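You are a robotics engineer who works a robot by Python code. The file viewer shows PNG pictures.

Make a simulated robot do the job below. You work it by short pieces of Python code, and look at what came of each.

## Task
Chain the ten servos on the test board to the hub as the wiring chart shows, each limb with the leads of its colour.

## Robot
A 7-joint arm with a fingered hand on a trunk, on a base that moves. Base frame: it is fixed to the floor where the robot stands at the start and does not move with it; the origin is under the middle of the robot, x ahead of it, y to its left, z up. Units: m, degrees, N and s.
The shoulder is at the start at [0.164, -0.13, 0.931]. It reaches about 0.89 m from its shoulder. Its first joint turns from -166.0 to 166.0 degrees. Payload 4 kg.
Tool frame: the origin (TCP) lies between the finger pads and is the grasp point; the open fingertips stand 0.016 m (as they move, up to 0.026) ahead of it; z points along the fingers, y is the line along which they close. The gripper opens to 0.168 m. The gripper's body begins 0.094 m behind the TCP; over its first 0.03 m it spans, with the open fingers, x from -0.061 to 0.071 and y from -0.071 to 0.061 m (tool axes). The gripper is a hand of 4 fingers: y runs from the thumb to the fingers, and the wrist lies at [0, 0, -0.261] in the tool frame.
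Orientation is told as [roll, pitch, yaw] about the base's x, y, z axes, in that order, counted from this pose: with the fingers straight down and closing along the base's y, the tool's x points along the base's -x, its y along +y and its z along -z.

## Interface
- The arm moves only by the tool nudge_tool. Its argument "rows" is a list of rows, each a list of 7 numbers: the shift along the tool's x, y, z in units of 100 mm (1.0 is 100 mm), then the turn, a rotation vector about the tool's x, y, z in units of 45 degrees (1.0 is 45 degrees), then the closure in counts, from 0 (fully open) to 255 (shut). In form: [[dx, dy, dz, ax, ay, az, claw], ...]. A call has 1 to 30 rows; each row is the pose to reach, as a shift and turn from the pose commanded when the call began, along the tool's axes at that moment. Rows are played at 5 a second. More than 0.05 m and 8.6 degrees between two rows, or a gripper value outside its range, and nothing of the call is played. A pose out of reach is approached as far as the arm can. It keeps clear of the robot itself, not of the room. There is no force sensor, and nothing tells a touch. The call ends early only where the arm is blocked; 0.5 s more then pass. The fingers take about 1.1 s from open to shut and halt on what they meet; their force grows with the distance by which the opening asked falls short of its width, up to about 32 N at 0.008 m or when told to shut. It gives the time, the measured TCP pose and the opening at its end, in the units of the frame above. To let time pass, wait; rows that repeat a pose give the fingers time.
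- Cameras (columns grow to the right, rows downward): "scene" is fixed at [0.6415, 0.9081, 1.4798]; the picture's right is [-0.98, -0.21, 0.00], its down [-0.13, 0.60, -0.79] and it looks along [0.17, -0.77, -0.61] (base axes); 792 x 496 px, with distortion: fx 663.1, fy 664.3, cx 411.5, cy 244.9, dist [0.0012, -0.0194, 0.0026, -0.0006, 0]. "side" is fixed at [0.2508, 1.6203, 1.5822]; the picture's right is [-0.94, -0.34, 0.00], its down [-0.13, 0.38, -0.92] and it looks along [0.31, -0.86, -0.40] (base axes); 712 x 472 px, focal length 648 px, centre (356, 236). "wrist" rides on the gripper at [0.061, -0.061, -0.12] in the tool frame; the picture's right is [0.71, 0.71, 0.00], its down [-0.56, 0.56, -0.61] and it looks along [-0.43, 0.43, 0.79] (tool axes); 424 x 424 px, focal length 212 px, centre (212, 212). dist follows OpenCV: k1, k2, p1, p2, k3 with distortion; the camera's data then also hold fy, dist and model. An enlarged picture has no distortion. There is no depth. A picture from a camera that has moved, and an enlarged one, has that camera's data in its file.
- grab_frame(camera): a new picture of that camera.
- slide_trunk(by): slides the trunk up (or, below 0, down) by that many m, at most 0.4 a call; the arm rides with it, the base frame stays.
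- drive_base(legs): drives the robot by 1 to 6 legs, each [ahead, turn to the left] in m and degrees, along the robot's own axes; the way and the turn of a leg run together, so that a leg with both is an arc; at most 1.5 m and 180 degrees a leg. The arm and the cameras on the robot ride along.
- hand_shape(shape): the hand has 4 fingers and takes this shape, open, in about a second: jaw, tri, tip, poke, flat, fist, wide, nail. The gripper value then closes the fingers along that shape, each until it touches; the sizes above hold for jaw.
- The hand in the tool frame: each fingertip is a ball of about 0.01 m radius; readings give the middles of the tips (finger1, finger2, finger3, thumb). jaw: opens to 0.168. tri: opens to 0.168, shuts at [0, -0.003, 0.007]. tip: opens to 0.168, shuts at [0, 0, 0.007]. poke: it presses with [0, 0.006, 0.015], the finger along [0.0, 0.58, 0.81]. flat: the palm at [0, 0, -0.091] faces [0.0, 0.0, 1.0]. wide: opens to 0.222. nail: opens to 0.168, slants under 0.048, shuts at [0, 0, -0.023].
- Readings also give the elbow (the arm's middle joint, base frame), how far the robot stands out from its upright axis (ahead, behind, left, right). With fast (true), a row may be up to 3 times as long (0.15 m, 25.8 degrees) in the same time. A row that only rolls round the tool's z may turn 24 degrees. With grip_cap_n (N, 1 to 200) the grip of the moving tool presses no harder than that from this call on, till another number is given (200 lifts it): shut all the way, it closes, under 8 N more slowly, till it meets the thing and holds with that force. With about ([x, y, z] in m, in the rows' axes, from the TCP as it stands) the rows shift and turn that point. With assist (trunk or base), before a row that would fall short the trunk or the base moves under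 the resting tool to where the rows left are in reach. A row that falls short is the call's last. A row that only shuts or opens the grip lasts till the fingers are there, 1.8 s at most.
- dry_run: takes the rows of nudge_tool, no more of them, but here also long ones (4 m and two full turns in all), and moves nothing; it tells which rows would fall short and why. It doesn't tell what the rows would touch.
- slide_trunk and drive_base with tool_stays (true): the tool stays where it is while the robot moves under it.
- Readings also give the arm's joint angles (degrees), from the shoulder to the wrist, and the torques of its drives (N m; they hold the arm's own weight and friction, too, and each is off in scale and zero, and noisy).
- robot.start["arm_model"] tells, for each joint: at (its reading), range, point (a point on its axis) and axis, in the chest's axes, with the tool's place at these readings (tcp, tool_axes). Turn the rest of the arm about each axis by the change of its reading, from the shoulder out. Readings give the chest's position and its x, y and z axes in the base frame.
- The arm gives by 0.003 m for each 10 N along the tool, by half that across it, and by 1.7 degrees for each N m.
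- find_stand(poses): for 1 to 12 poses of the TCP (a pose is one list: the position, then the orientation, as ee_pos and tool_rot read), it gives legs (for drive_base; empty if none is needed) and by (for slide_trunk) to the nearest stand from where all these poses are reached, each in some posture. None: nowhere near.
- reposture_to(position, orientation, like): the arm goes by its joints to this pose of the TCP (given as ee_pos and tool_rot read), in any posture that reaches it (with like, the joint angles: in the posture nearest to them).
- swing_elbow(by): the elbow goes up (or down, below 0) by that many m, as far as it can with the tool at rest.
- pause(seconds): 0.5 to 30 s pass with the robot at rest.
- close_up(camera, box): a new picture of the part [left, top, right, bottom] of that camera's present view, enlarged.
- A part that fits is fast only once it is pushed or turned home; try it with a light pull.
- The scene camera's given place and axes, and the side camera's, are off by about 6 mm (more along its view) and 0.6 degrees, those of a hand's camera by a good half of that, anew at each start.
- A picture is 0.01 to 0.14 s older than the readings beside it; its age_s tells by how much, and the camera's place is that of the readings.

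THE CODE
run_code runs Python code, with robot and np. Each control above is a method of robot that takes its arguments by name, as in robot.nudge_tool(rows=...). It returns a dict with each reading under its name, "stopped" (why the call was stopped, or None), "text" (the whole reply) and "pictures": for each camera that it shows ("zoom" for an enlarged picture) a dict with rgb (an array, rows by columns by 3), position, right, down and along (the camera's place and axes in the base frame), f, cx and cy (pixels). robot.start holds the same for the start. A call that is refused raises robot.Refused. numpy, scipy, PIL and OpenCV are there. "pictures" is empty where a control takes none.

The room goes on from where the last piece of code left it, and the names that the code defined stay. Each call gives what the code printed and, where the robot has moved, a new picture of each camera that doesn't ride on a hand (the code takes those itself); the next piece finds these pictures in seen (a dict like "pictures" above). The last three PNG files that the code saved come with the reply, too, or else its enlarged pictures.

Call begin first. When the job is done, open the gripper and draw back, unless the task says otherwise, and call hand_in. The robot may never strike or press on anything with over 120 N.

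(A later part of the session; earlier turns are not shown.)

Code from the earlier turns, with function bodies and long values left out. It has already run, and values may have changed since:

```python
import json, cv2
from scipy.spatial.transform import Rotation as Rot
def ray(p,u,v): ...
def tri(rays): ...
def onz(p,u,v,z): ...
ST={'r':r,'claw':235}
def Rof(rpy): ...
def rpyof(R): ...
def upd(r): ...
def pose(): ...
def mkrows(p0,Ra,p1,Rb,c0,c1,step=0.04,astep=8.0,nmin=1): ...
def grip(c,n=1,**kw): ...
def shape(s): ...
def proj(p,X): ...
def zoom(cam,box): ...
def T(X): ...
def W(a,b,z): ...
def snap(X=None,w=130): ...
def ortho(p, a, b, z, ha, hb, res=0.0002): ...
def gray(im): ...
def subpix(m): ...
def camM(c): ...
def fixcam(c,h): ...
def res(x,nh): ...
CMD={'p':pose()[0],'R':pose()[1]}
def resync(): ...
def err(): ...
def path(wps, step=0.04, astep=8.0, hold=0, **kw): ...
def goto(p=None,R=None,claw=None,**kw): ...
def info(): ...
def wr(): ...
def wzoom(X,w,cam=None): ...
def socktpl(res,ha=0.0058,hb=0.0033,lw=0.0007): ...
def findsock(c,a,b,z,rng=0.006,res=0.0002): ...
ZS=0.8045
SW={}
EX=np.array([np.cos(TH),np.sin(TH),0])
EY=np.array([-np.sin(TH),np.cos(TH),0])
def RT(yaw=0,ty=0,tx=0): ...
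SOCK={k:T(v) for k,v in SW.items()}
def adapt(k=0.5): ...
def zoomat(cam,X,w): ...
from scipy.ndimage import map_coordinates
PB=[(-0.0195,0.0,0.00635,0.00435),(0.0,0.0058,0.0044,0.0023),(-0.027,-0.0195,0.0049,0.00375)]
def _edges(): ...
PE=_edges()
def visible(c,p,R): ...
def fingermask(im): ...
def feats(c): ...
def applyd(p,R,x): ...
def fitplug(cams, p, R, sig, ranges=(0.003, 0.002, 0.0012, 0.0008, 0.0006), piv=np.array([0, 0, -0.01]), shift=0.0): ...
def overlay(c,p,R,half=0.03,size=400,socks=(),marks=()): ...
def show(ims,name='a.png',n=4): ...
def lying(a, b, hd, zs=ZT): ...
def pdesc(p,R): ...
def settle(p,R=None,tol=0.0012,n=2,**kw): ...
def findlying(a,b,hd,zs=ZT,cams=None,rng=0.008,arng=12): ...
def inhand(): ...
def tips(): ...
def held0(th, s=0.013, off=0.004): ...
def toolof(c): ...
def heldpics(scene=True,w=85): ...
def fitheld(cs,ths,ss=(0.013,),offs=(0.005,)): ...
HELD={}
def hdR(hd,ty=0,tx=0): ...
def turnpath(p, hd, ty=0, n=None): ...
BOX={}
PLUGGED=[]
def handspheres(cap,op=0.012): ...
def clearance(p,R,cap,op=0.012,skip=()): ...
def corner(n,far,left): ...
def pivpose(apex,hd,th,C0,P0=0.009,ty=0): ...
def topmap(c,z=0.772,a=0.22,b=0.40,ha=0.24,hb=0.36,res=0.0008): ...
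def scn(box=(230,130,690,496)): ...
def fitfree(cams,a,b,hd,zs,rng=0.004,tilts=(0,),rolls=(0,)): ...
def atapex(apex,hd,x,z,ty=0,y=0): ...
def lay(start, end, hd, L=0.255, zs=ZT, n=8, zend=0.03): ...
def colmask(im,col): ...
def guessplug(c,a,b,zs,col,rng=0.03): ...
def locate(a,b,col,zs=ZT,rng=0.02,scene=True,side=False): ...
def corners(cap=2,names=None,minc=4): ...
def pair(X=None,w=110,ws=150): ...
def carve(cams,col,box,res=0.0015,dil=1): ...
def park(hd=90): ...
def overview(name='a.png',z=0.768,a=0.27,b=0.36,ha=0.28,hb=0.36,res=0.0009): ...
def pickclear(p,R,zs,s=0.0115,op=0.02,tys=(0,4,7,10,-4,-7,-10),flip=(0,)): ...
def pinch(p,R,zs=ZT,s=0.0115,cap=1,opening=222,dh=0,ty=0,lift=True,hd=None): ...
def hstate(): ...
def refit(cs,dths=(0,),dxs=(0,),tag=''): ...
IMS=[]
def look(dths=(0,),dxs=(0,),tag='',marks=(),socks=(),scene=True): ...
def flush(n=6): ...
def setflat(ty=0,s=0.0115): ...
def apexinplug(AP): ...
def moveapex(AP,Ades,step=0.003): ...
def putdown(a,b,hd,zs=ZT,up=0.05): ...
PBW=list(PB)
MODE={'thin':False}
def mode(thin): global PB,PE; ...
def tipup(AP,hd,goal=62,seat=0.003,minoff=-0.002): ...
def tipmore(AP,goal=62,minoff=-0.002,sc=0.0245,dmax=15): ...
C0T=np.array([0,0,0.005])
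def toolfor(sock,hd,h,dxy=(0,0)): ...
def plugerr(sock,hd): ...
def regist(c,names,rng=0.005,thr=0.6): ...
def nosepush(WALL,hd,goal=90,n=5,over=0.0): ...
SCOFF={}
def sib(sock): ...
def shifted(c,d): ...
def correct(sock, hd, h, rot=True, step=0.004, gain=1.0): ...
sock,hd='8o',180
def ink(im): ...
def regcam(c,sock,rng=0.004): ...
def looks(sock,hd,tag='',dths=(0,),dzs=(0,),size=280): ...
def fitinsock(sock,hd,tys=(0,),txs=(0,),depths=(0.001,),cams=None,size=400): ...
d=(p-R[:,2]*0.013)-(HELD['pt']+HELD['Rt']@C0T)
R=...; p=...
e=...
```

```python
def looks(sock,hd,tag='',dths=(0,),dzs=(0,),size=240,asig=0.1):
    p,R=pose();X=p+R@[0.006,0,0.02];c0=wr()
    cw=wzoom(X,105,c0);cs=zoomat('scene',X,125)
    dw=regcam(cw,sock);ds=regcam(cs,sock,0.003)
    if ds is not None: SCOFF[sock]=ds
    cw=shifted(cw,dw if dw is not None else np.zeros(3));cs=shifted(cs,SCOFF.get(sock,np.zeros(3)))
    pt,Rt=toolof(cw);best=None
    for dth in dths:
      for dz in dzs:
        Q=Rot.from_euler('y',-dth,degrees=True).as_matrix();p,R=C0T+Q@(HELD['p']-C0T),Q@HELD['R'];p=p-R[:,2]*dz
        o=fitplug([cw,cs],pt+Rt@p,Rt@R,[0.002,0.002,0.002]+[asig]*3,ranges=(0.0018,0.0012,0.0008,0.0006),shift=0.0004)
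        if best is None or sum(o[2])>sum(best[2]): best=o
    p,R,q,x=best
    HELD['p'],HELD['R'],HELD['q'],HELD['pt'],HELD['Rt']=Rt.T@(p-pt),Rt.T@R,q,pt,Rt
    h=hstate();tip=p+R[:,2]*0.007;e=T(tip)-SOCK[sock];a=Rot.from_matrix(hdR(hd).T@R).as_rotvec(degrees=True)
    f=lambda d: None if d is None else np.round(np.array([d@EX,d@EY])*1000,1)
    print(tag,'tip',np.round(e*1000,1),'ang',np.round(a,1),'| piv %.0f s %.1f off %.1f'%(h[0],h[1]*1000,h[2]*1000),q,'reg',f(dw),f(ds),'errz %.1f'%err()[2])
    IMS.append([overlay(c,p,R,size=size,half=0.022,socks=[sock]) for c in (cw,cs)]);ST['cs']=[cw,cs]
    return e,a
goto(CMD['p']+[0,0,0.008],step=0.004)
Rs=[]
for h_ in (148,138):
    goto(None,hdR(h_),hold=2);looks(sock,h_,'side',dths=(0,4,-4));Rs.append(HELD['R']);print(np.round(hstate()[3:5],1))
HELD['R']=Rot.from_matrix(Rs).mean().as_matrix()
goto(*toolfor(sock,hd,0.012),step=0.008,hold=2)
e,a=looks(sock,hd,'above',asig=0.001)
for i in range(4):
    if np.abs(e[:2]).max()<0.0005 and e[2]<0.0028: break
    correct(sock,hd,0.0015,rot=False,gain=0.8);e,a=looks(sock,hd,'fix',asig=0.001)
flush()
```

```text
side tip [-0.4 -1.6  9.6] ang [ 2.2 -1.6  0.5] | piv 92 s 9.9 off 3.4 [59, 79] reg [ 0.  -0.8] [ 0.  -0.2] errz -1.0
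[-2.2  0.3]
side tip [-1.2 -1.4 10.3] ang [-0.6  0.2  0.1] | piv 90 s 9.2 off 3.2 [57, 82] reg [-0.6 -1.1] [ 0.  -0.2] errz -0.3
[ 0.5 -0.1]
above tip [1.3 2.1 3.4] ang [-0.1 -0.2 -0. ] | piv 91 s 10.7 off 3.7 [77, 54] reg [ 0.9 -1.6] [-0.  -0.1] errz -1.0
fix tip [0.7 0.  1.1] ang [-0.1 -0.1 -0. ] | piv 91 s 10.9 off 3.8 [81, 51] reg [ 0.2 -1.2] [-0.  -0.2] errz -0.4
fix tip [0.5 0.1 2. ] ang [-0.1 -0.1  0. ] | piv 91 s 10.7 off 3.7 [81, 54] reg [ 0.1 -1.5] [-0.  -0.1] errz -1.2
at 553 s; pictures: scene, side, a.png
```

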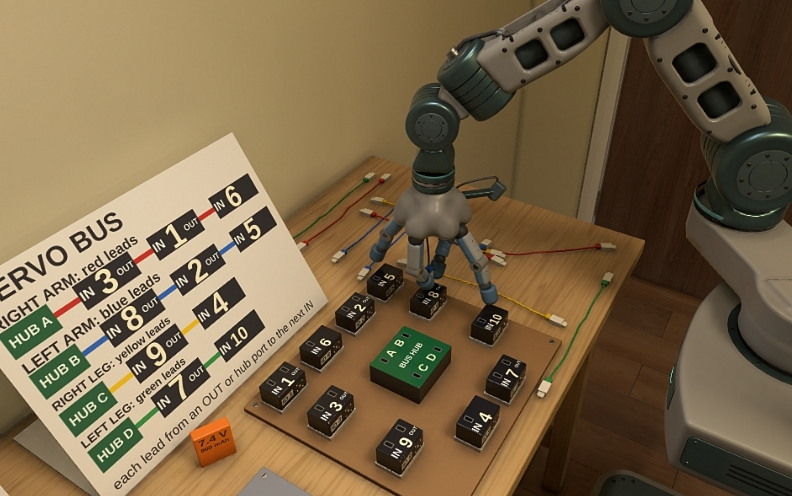

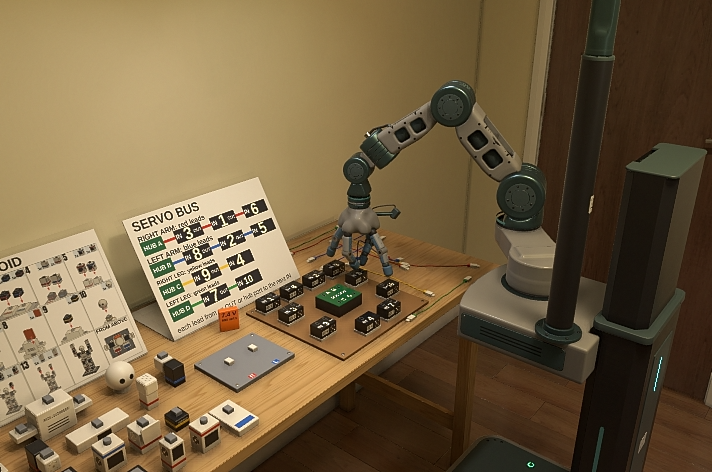

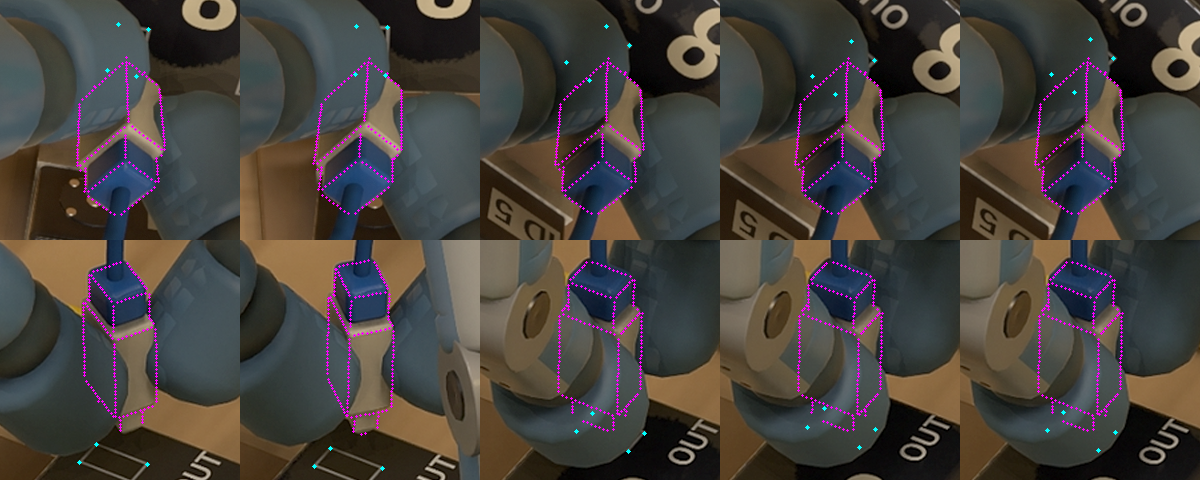

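```python
print(ST['r']['joint torques'][2:4])
for dz in (0.003,0.002,0.002,0.002,0.002):
    goto(CMD['p']-[0,0,dz],step=0.0015,hold=2);e,a=looks(sock,hd,'down',dzs=(0,0.002),asig=0.03);print('    ',tips(),ST['r']['joint torques'][2:4])
    if np.abs(a).max()>12 or e[2]<-0.0066: break
flush()
```

```text
[-15.95, -4.63]
down tip [ 0.2  0.  -0.2] ang [-0.2 -1.9 -0.5] | piv 92 s 11.0 off 4.0 [84, 53] reg [ 0.1 -0.2] [-0.  -0.2] errz -0.2
     w 6.7 side x 97 z 5.1 | f2 [ 0.9 11.5  5.8] th [ -0.3 -10.6   5.5] [-14.97, -4.32]
down tip [ 0.5  0.5 -1.1] ang [ 0.3 -2.8 -1.4] | piv 93 s 10.0 off 3.6 [84, 60] reg [ 0.7 -1.6] [-0.  -0.2] errz 0.4
     w 6.7 side x 97 z 5.1 | f2 [ 0.9 11.5  5.8] th [ -0.3 -10.6   5.5] [-14.89, -3.82]
down tip [ 0.5  0.5 -1.6] ang [ 0.3 -4.4 -2.3] | piv 95 s 9.6 off 3.6 [79, 60] reg [-0.3 -2.3] [-0.  -0.1] errz 1.1
     w 6.3 side x 97 z 5.1 | f2 [ 0.9 11.5  5.8] th [ -0.3 -10.6   5.5] [-13.75, -3.47]
down tip [ 0.6  0.5 -1.6] ang [ 1.1 -5.  -2.6] | piv 96 s 9.3 off 3.5 [87, 66] reg [-0.3 -2.4] [-0.  -0.1] errz 2.8
     w 6.8 side x 97 z 5.1 | f2 [ 0.9 11.5  5.8] th [ -0.3 -10.6   5.5] [-13.7, -3.7]
down tip [-0.   0.5 -2.4] ang [-0.  -7.8 -2.9] | piv 98 s 7.4 off 2.7 [78, 50] reg [-0.8 -2.4] [-0.1 -0.1] errz 3.6
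     w 7.0 side x 97 z 5.1 | f2 [ 0.9 11.5  5.8] th [ -0.2 -11.2   5.1] [-12.32, -3.28]
at 557 s; pictures: scene, side, a.png
```

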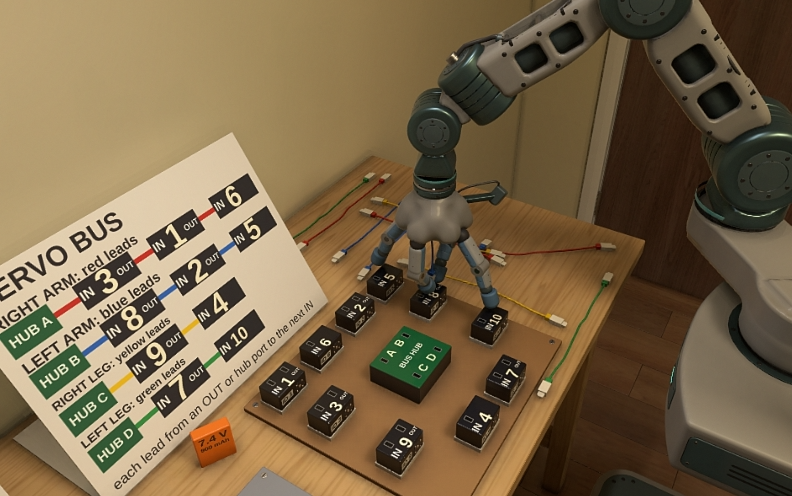

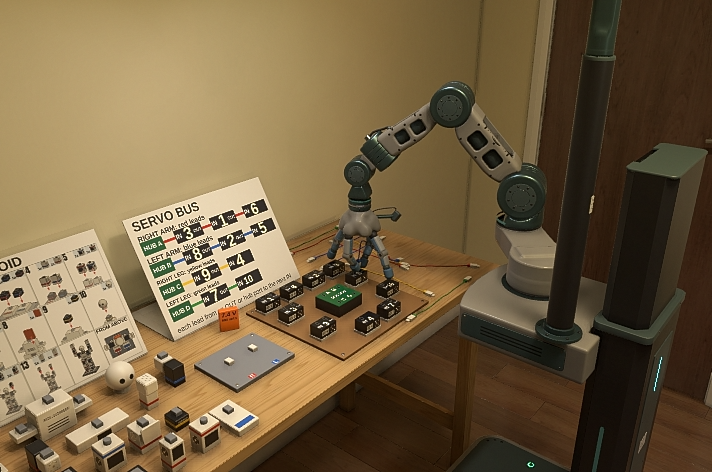

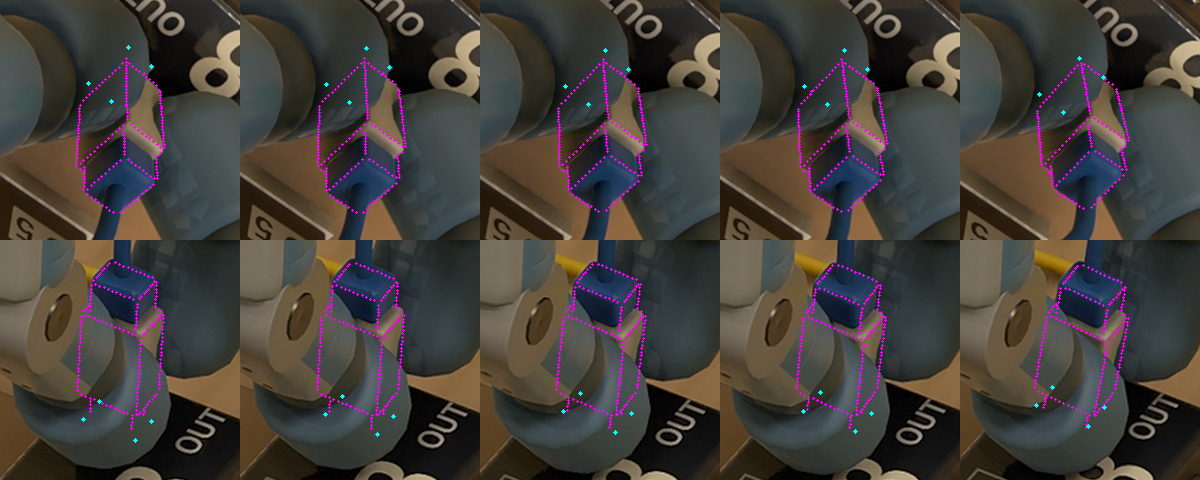

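```python
base=CMD['p'].copy()
for da,db in ((0.002,0),(0.002,-0.0012),(0.002,0.0012),(0.0035,0),(0.002,0)):
    goto(base+da*EX+db*EY,step=0.001,hold=2);e,a=looks(sock,hd,'wig %s %s'%(da,db),dzs=(0,0.002),asig=0.05);print('    ',tips(),ST['r']['joint torques'][2:4])
flush()
```

```text
wig 0.002 0 tip [ 0.3  0.5 -2.1] ang [-0.3 -5.7 -3.4] | piv 96 s 7.7 off 2.8 [82, 60] reg [-0.3 -2. ] [-0.1 -0.1] errz 3.6
     w 7.1 side x 97 z 5.1 | f2 [ 0.9 11.5  5.8] th [ -0.2 -11.2   5.1] [-13.21, -4.23]
wig 0.002 -0.0012 tip [ 0.3  0.3 -2.2] ang [-0.6 -5.3 -3.1] | piv 96 s 7.6 off 2.9 [82, 70] reg [ 0.3 -0.5] [-0.  -0.1] errz 3.0
     w 8.3 side x 97 z 5.1 | f2 [ 0.9 11.5  5.8] th [ -0.2 -11.2   5.1] [-13.08, -4.1]
wig 0.002 0.0012 tip [ 0.7  0.9 -2.7] ang [-0.1 -3.3 -2.7] | piv 94 s 7.5 off 3.1 [74, 72] reg [-0.5 -2. ] [-0.  -0.2] errz 2.2
     w 8.4 side x 97 z 5.1 | f2 [ 0.2 10.1  4.8] th [ -0.2 -11.2   5.1] [-13.36, -4.61]
wig 0.0035 0 tip [ 0.5  0.6 -2.8] ang [-0.8 -0.3 -3. ] | piv 91 s 7.7 off 2.9 [82, 64] reg [-0.8 -0.4] [-0.  -0.2] errz 2.4
     w 8.4 side x 97 z 5.1 | f2 [ 0.2 10.1  4.8] th [ -0.2 -11.2   5.1] [-13.51, -5.17]
wig 0.002 0 tip [ 0.3  0.7 -3.1] ang [ 0.4 -1.2 -3.1] | piv 92 s 7.7 off 3.0 [86, 65] reg [ 0.2 -1.6] [-0.  -0.2] errz 2.4
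     w 8.4 side x 97 z 5.1 | f2 [ 0.2 10.1  4.8] th [ -0.2 -11.2   5.1] [-13.88, -3.97]
at 562 s; pictures: scene, side, a.png
```

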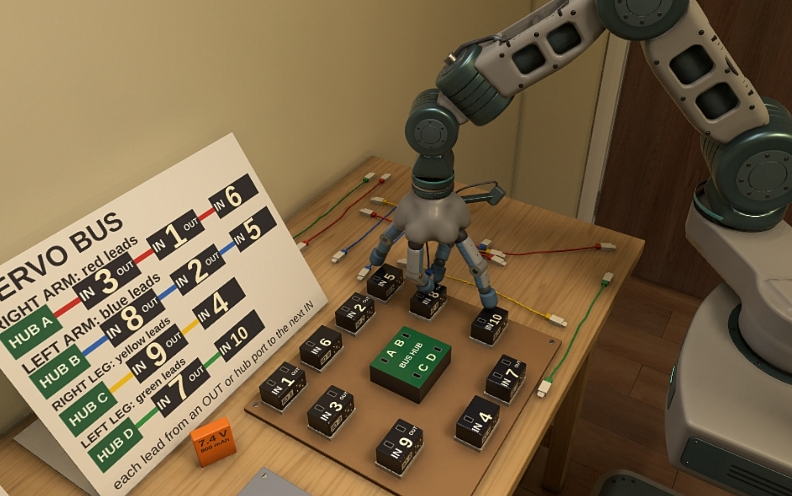

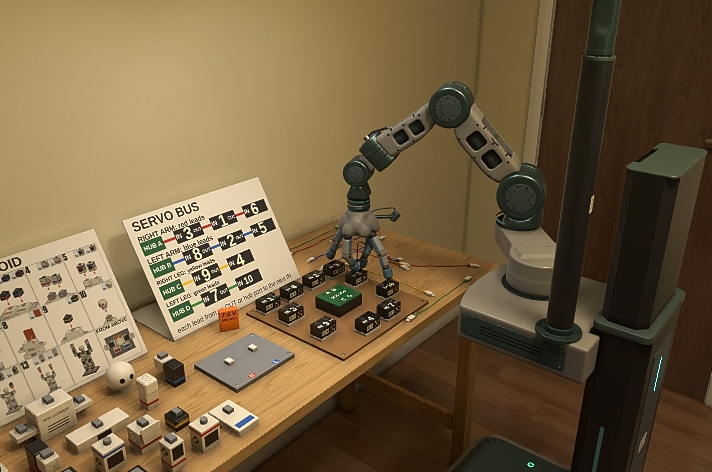

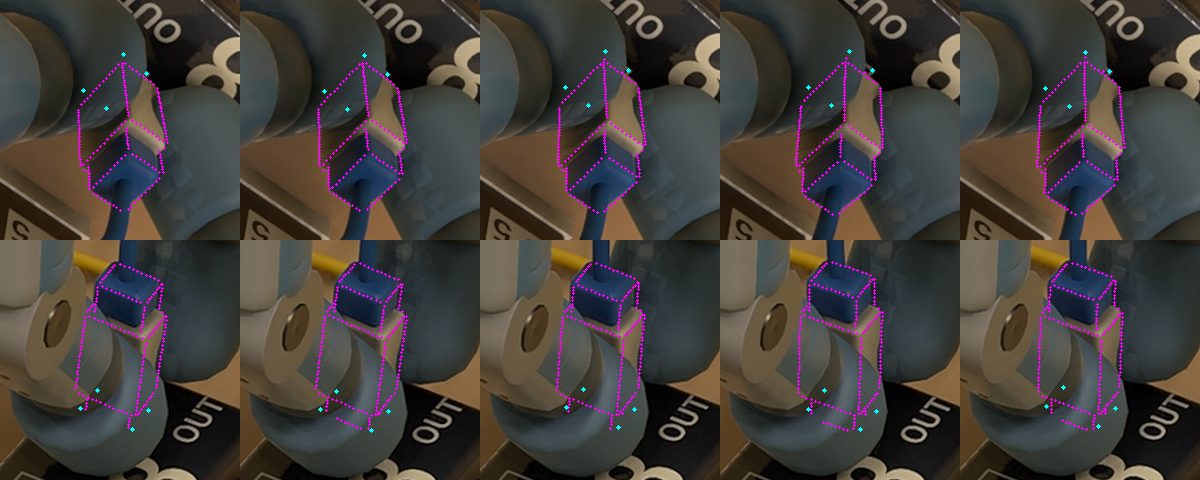

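```python
goto(CMD['p']+[0,0,0.0018],hold=1)
grip(215,1);goto(CMD['p']+[0,0,0.012],step=0.004,hold=1)
goto(None,hdR(150),hold=2);ST['hd']=150
p,R=fitinsock(sock,180,tys=(-8,0,8),txs=(0,),depths=(0.002,0.004),size=500)
show(IMS[-1]+[cv2.resize(zoomat('side',SW[sock]+[0,0,0.03],110)['rgb'][:,120:592],(500,500))]);IMS.clear()
```

```text
insock tip [-0.3 -0.1 -3.3] ang [2.7 0.3 1.5] | piv 91 s 18.5 off 1.5 y -0.6 [90, 80]
at 566 s; pictures: scene, side, a.png
```

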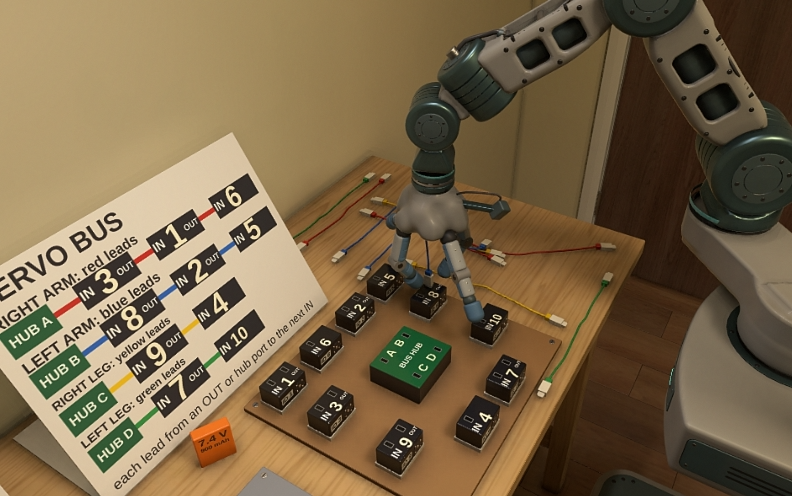

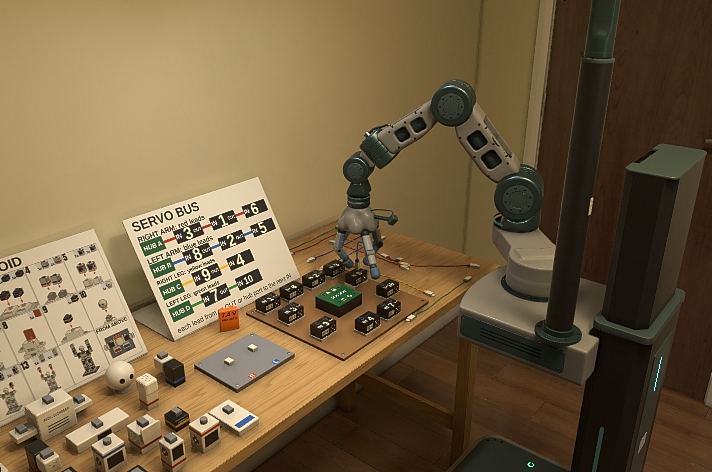

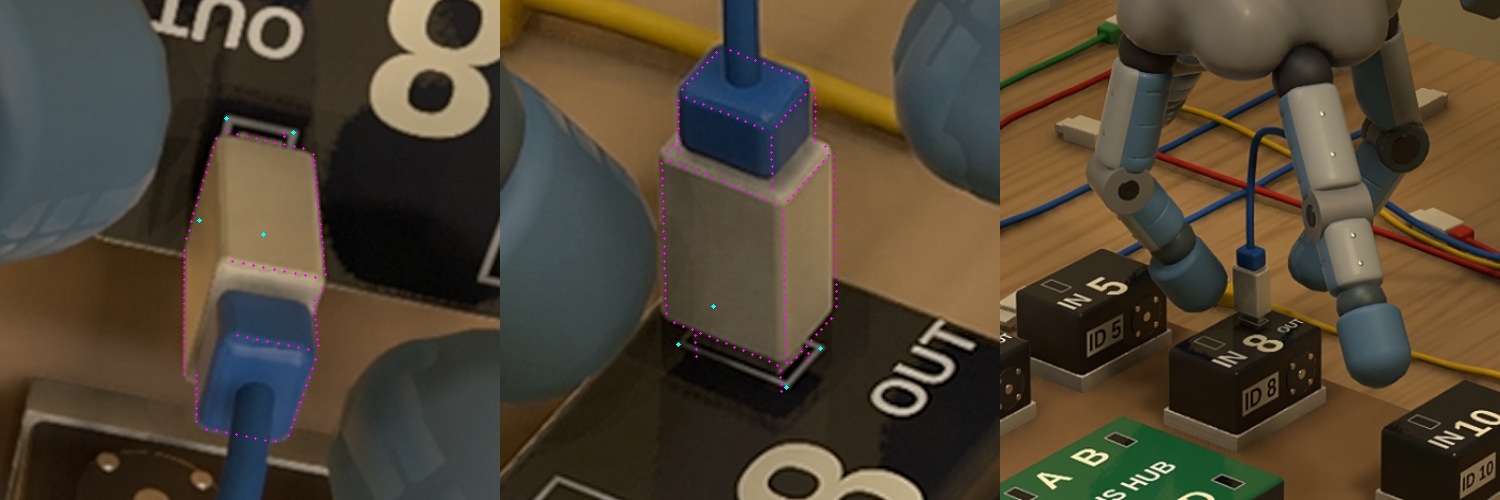

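```python
mode(False);hd=90
path(turnpath(CMD['p'],90),hold=1)
def tcpon(sock,depth,s): return SW[sock]+[0,0,0.007-depth+s+0.005]
settle(tcpon(sock,0.0033,0.026),hdR(hd),tol=0.0008)
p,R=fitinsock(sock,hd,depths=(0.003,),size=240)
grip(255,2,grip_cap_n=2);grip(255,2,grip_cap_n=8);print(tips(),ST['r']['joint torques'][2:4])
e,a=looks(sock,hd,'gripped',dzs=(0,0.001),asig=0.05)
for dz in (0.003,0.002,0.002,0.002,0.002,0.002):
    goto(CMD['p']-[0,0,dz],step=0.0015,hold=2);e,a=looks(sock,hd,'down',dzs=(0,0.002),asig=0.05);print('    ',tips(),ST['r']['joint torques'][2:4])
    if np.abs(a).max()>12 or e[2]<-0.0066: break
flush()
```

```text
insock tip [-0.   0.4 -3.3] ang [-0.  -2.1  0.5] | piv 92 s 25.2 off -1.0 y 0.2 [111, 109]
w 7.5 side x 110 z -2.0 | f2 [-0.5 12.4  5.6] th [  0.5 -11.9   6.5] [-15.4, -4.27]
gripped tip [-0.3  0.8 -2.3] ang [-3.8 -1.3 -0.5] | piv 91 s 24.1 off -1.3 [56, 80] reg [-0.2 -0.7] [-0.1 -0.1] errz -2.0
down tip [-0.6  1.4 -1.9] ang [-1.7  0.6 -0.2] | piv 90 s 22.1 off -1.9 [58, 84] reg [0.1 1.2] [-0.1 -0.1] errz 2.1
     w 8.3 side x 98 z 4.8 | f2 [-0.5 12.4  5.6] th [  0.5 -11.9   6.5] [-13.12, -3.46]
down tip [-0.7  1.4 -1.8] ang [-1.1  0.4  0. ] | piv 90 s 21.6 off -2.0 [60, 82] reg [0.2 1.2] [-0.1 -0.1] errz 3.8
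     w 8.8 side x 96 z 5.0 | f2 [-0.5 12.4  5.6] th [  0.5 -11.9   6.5] [-12.0, -3.02]
down tip [-0.4  0.9 -2.4] ang [-1.6 -1.5 -0.5] | piv 92 s 22.7 off -1.2 [58, 76] reg [ 1.3 -0.7] [-0.  -0.1] errz 4.1
     w 8.7 side x 96 z 5.0 | f2 [-0.5 12.4  5.6] th [  0.2 -12.4   5. ] [-11.07, -2.19]
down tip [ 0.   0.6 -6.1] ang [-2.  -0.9 -0.8] | piv 91 s 22.9 off -1.1 [57, 70] reg [ 0.8 -0.1] [-0.1 -0.1] errz 3.5
     w 8.7 side x 96 z 5.0 | f2 [-0.5 12.4  5.6] th [  0.2 -12.4   5. ] [-11.97, -2.51]
down tip [-0.1  0.7 -6. ] ang [-2.1 -0.6 -0.7] | piv 91 s 22.3 off -1.2 [59, 64] reg [ 0.9 -0.1] [-0.  -0.1] errz 5.0
     w 9.3 side x 96 z 5.0 | f2 [-0.5 12.4  5.6] th [  0.2 -12.4   5. ] [-10.2, -1.54]
down tip [ 0.1  0.6 -6.4] ang [-1.8 -0.9 -0.7] | piv 91 s 22.0 off -1.2 [59, 67] reg [-0.9  0.7] [-0.1 -0.1] errz 5.9
     w 9.7 side x 96 z 5.0 | f2 [-0.5 12.4  5.6] th [  0.2 -12.4   5. ] [-9.22, -1.64]
at 578 s; pictures: scene, side, a.png
```

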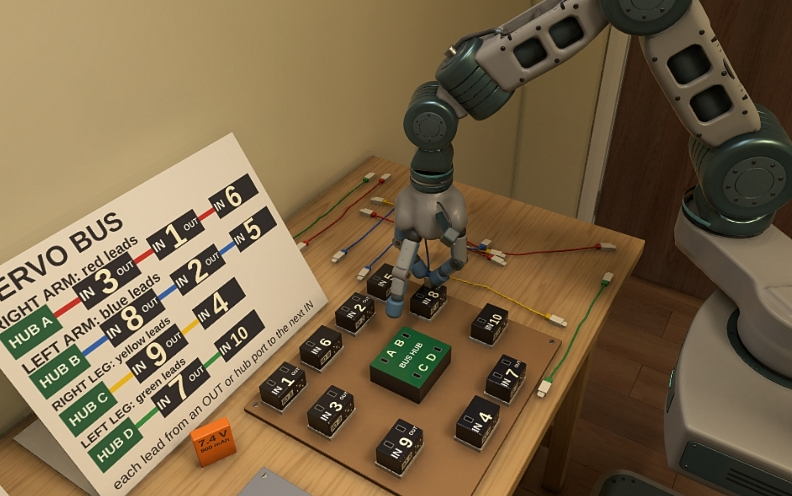

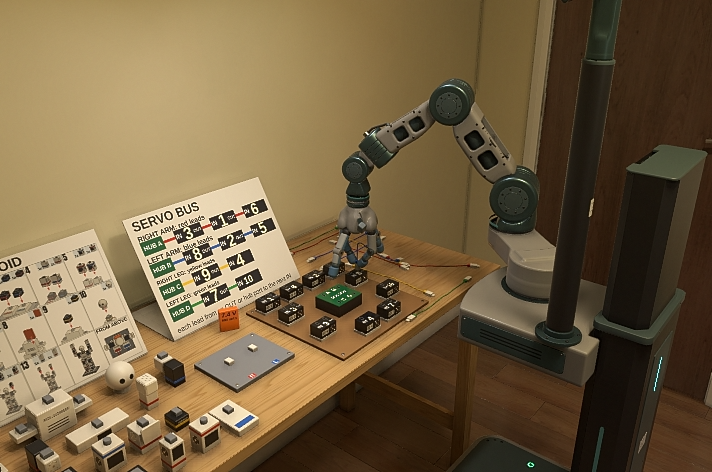

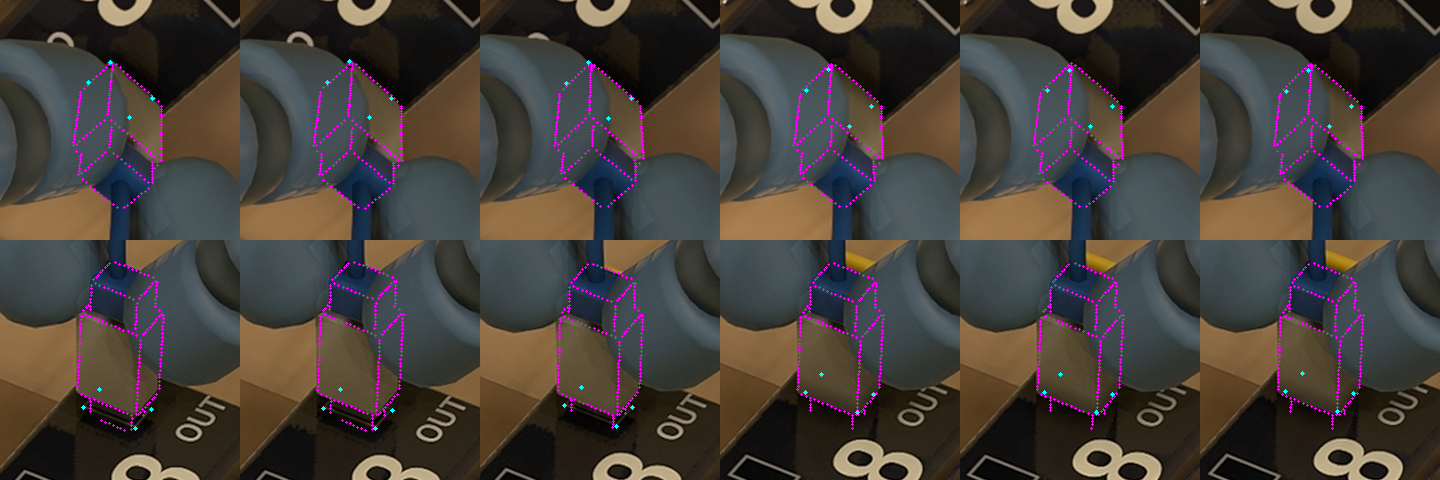

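```python
goto(CMD['p']+[0,0,0.005],step=0.003,hold=1)
grip(255,3,grip_cap_n=3);print(tips())
goto(CMD['p']+[0,0,0.003],step=0.0015,hold=2);print(np.round(err(),1),ST['r']['joint torques'][2:4],tips())
grip(210,1);goto(CMD['p']+[0,0,0.006],step=0.004,hold=2)
p,R=fitinsock(sock,90,depths=(0.005,0.007),size=500)
PLUGGED.append('8o')
show(IMS[-1]+[cv2.resize(zoomat('side',SW[sock]+[0,0,0.03],110)['rgb'][:,120:592],(500,500))]);IMS.clear()
```

```text
w 8.1 side x 107 z 0.2 | f2 [ 0.1 13.4  5.7] th [  0.4 -12.3   6. ]
[-0.7  1.4  0.1 -0.1  0.1 -0.1] [-14.69, -4.04] w 8.4 side x 115 z -5.2 | f2 [ 0.1 13.4  5.7] th [  0.4 -12.3   6. ]
insock tip [-0.2  0.3 -6.5] ang [-0.4 -1.4 -0.3] | piv 91 s 30.1 off -0.8 y 0.3 [108, 90]
at 583 s; pictures: scene, side, a.png
```

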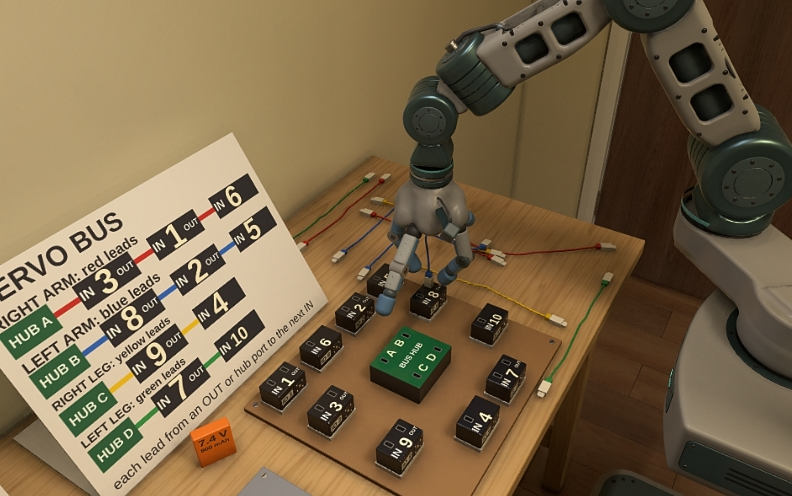

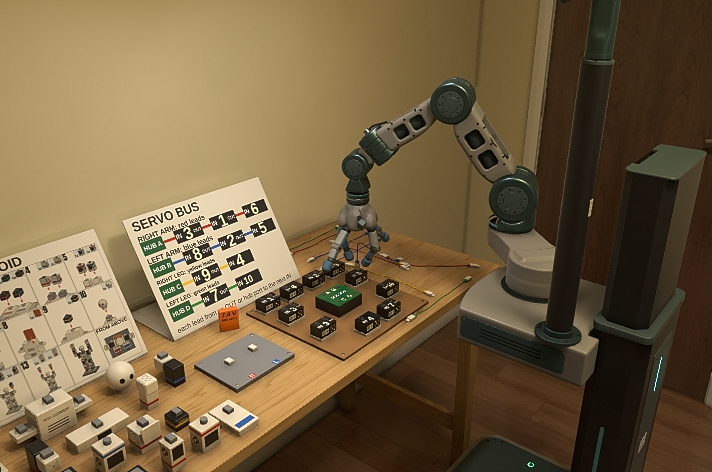

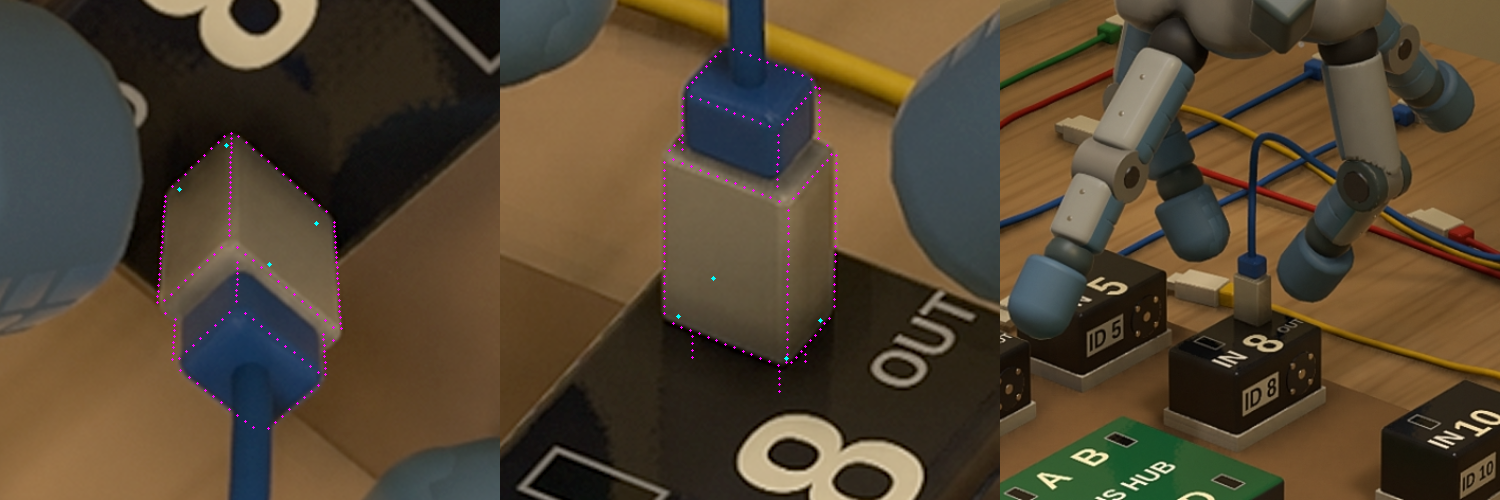

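```python
V=[]
goto(CMD['p']+[0,0,0.03],step=0.01,claw=190)
for hd_,da,db,z in ((90,-0.0,-0.02,0.885),(150,0.03,-0.01,0.885),(200,0.02,0.0,0.885),(30,-0.02,-0.01,0.885)):
    path(turnpath(W(0.244+da,0.366+db,z),hd_),hold=3)
    c=wzoom(SW['8o']+[0,0,0.012],76);d=regcam(c,'8o');print(d);V.append(shifted(c,d if d is not None else 0))
park(90)
V.append(shifted(zoomat('scene',SW['8o']+[0,0,0.012],110),SCOFF['8o']))
from scipy.optimize import minimize
def edgescore(c,p,R,sg=0.00022):
    F,mask=feats(c);vis,sil=visible(c,p,R);E=PE[vis];X=p+E[:,:3]@R.T;uv=proj(c,X);tt=proj(c,X+E[:,3:6]@R.T*0.001)-uv
    tt/=np.linalg.norm(tt,axis=1)[:,None];nn=np.c_[-tt[:,1],tt[:,0]];k=sg*c['f']/((p-c['position'])@c['along'])
    v=[np.stack([map_coordinates(F[...,j],[(uv+s_*k*nn)[:,1]-.5,(uv+s_*k*nn)[:,0]-.5],order=1,mode='nearest') for j in range(3)],-1) for s_ in(-1,1)]
    return (np.sqrt(np.linalg.norm(v[0]-v[1],axis=1)+1e-3)*np.where(sil[vis],1,0.5)).mean()
def setd(d):
    global PBW
    PBW=[(-d[0],0.0,d[1],d[2]),(0.0,0.0058,0.0044,0.0023),(-d[3],-d[0],d[4],d[5])];mode(False)
d0=np.array([0.0195,0.00635,0.00435,0.027,0.0049,0.00375]);Rv=hdR(90)
def f(x):
    setd(d0+x[:6]*0.001);return -sum(edgescore(c,SW['8o']+[0,0,x[6]*0.001]+(np.array(c['right'])*x[7+2*i]+np.array(c['down'])*x[8+2*i])*0.001,Rv) for i,c in enumerate(V))+0.01*(x[7:]**2).sum()
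x0=np.zeros(7+2*len(V));x0[6]=0.3
s=minimize(f,x0,method='Powell',bounds=[(-1,1)]*len(x0),options=dict(maxiter=6));print(-f(x0),-s.fun,s.x);f(s.x)
show([overlay(c,SW['8o']+[0,0,s.x[6]*0.001]+(np.array(c['right'])*s.x[7+2*i]+np.array(c['down'])*s.x[8+2*i])*0.001,Rv,size=300,half=0.018) for i,c in enumerate(V)],'b.png',n=5)
overview()
```

```text
[ 0.0014 -0.0004  0.    ]
[ 0.0018 -0.0009  0.    ]
[ 0.0002 -0.0016  0.    ]
[-0.0002 -0.0016  0.    ]
2.858363277521655 3.7006722471406084 [ 0.8227  0.1639 -0.04    0.4754  0.0267 -0.5322  0.0854  0.3241 -0.133   0.2521  0.0325  0.1078  0.0849  0.0572 -0.3805 -0.2517 -0.1612]
at 597 s; pictures: scene, side, b.png, a.png
```

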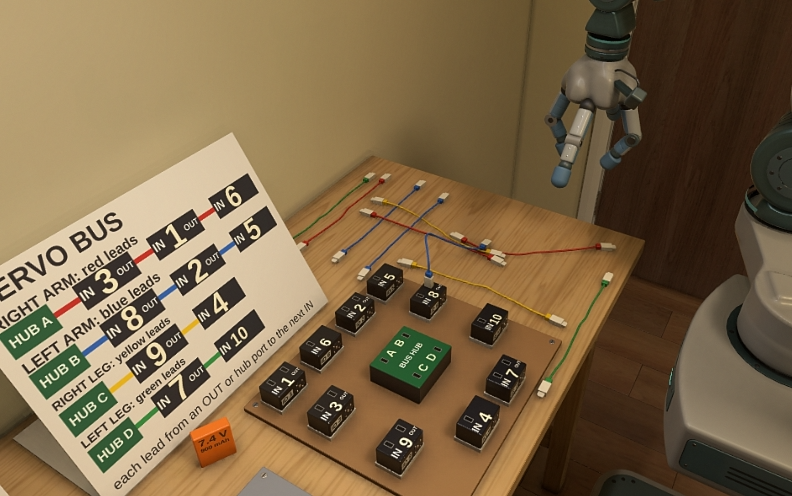

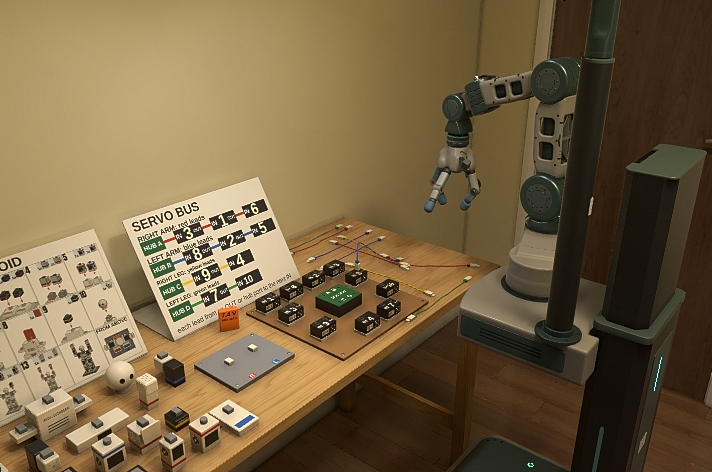

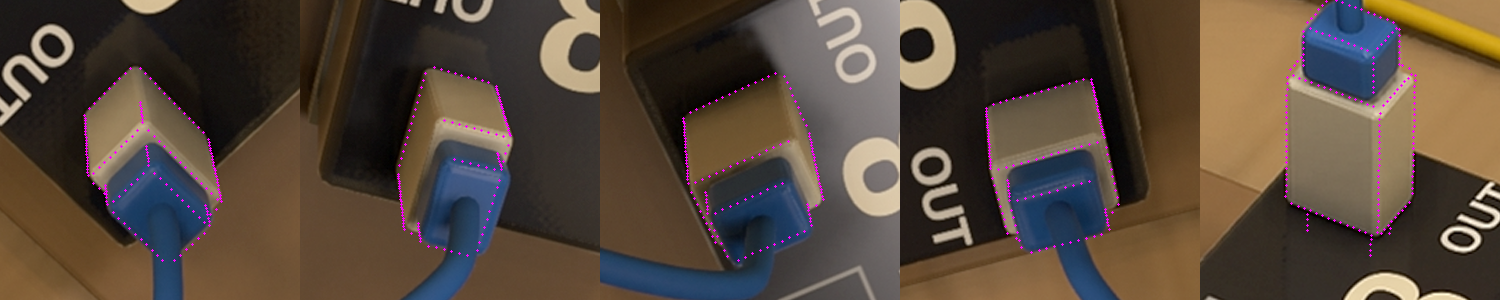

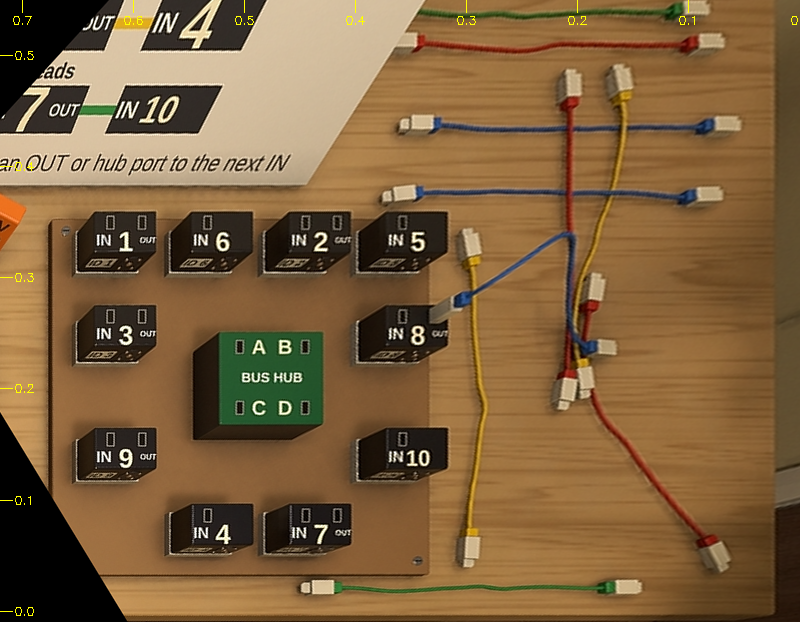

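```python
setd([0.020,0.0065,0.0043,0.0275,0.0049,0.00325])
path(turnpath(W(0.22,0.17,0.92),-60));info()
settle(W(0.232,0.185,0.84),hdR(-75),claw=200);ST['hd']=-75;info()
p,R,ims=locate(0.236,0.178,'blue',side=True);show(ims+[cv2.resize(wzoom(p,170)['rgb'],(300,300)),cv2.resize(zoomat('side',p,80)['rgb'][:,120:592],(300,300))])
```

```text
t 601.6 T [0.2193 0.17   0.9182] err [-0.7  0.  -1.8  0.2 -0.1  0.1] w 0.0432 q [46.6, -40.7, 12.7, 111.9, -0.4, 55.3, 144.8]
t 603.5 T [0.2312 0.185  0.8399] err [-0.8 -0.  -0.1  0.2  0.   0. ] w 0.0355 q [45.1, -41.2, 23.7, 114.6, -0.2, 41.6, 161.5]
guess 1.54 0.2356 0.1788 -90
centre [0.2366 0.178  0.7668] heading -88.8 down 10.2 widthaxis az -179.4 el -3.1 [148, 86]
at 604 s; pictures: scene, side, a.png
```

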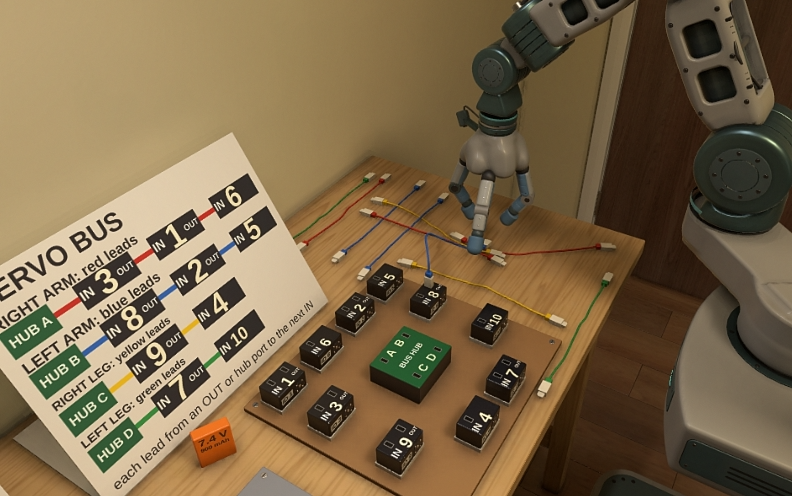

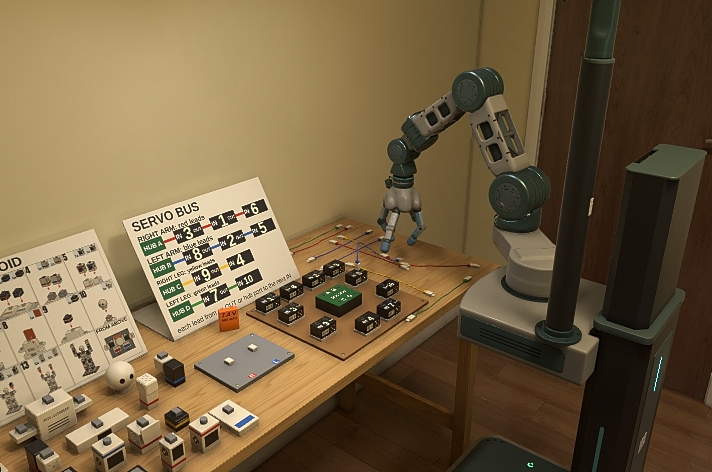

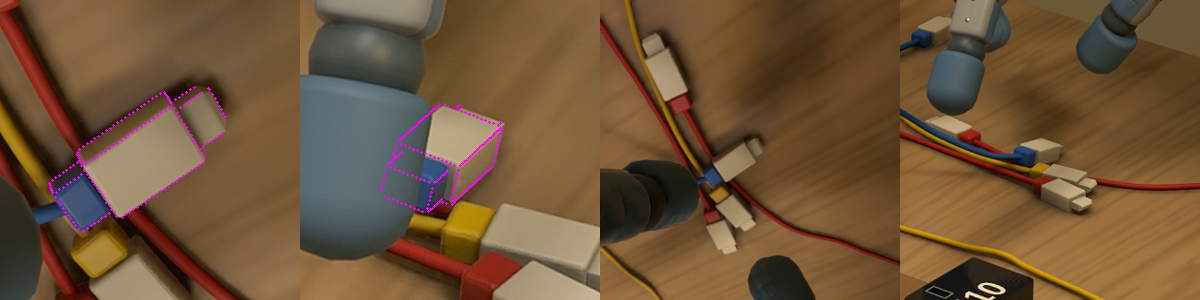

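```python
def tipup(AP,hd,goal=66,seat=0.0025,minoff=-0.0022):
    HX,BX=PB[0][3],PB[2][3]
    settle(*atapex(AP,hd,-0.004,0.0225),tol=0.001)
    look(dths=(0,10,-10),marks=[AP],tag='over')
    if HELD['q'][0]<60: raise RuntimeError('plug not seen')
    for i in range(4):
        th,s_,off=hstate()[:3]
        if off<seat+0.0008: break
        Ad=HELD['p']+HELD['R']@[-HX+min(off-seat,0.003)+0.0005,0,-(s_+0.0035)]
        moveapex(AP,Ad);look((0,6),(0,0.002),marks=[AP],tag='seat')
        if HELD['q'][0]<55: raise RuntimeError('plug lost?')
    grip(255,1,grip_cap_n=2)
    sc=0.0245
    Ad=HELD['p']+HELD['R']@[-HX-0.0006,0,-sc];moveapex(AP,Ad)
    HELD['pt'],HELD['Rt']=toolof(wr())
    tipmore(AP,goal,minoff,sc)
def tipmore(AP,goal=66,minoff=-0.002,sc=0.0245,dmax=14):
    BX=PB[2][3]
    for i in range(8):
        th,s_,off=hstate()[:3]
        if th>goal-5: break
        d=min(dmax,goal-th);Q=Rot.from_euler('y',-d,degrees=True).as_matrix()
        Ad=C0T+Q@(HELD['p']+HELD['R']@[-BX+0.002*np.radians(d),0,-sc]-C0T)
        moveapex(AP,Ad);look((d*0.4,d*1.2),marks=[AP],tag='tip')
        if HELD['q'][0]<55: raise RuntimeError('plug lost?')
        if hstate()[2]<minoff and hstate()[0]>45: break
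def setflat(ty=0,s=0.0115):
    HELD['p'],HELD['R']=held0(ty,s,0.0055 if not MODE['thin'] else 0.003)
ok=pinch(p,R,s=0.0095,opening=226);info()
if ok:
    AP=corner('s5',1,0);hd=-48
    print(clearance(*pivpose(AP,hd,70,(-0.0125,-0.004),0.005),2))
    goto(CMD['p']+[0,0,0.045]+0.02*EY,step=0.015)
    path(turnpath(W(0.33,0.27,0.845),-60),step=0.02);path(turnpath(atapex(AP,hd,-0.003,0.04)[0],hd),step=0.02)
    setflat(8,0.0095)
    try: tipup(AP,hd)
    finally: flush(7)
```

```text
{'rear': (15.8, 'table'), 'front': (15.8, 'table')}
pinch [ 1.8  0.4  2.2  0.1  0.1 -0.1] contact z 0.7780 w 10.1 side x 123 z -11.2 | f2 [-0.3 14.5  7. ] th [  0.  -13.9   6.5]
lifted w 10.3 side x 122 z -10.6 | f2 [-0.3 14.5  7. ] th [  0.  -13.9   6.5]
t 610.4 T [0.2376 0.177  0.7943] err [ 0.9 -0.7  0.8  0.1 -0.  -0.1] w 0.0103 q [39.0, -31.7, 30.2, 115.9, -0.3, 33.7, 171.8]
{'rear': (np.float64(17.5), 's8'), 'pinch': (np.float64(5.5), 's5')}
over piv 7.2 s 11.7 off 7.0 lean -0.8 twist 1.9 y -0.9 [109, 29] w 10.3
seat piv 18.5 s 12.5 off 5.3 lean -1.1 twist 3.0 y -1.1 [108, 29] w 10.5
seat piv 20.4 s 13.0 off 2.5 lean 1.6 twist -0.0 y -0.5 [118, 21] w 10.8
tip piv 32.2 s 13.5 off 2.4 lean -2.4 twist 3.2 y -0.9 [98, 9] w 8.5
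tip piv 46.1 s 13.8 off 2.0 lean 0.7 twist 5.3 y -0.8 [108, 15] w 8.5
tip piv 67.6 s 15.7 off 2.6 lean 0.1 twist -0.3 y -1.7 [83, 15] w 8.1
at 622 s; pictures: scene, side, a.png
```

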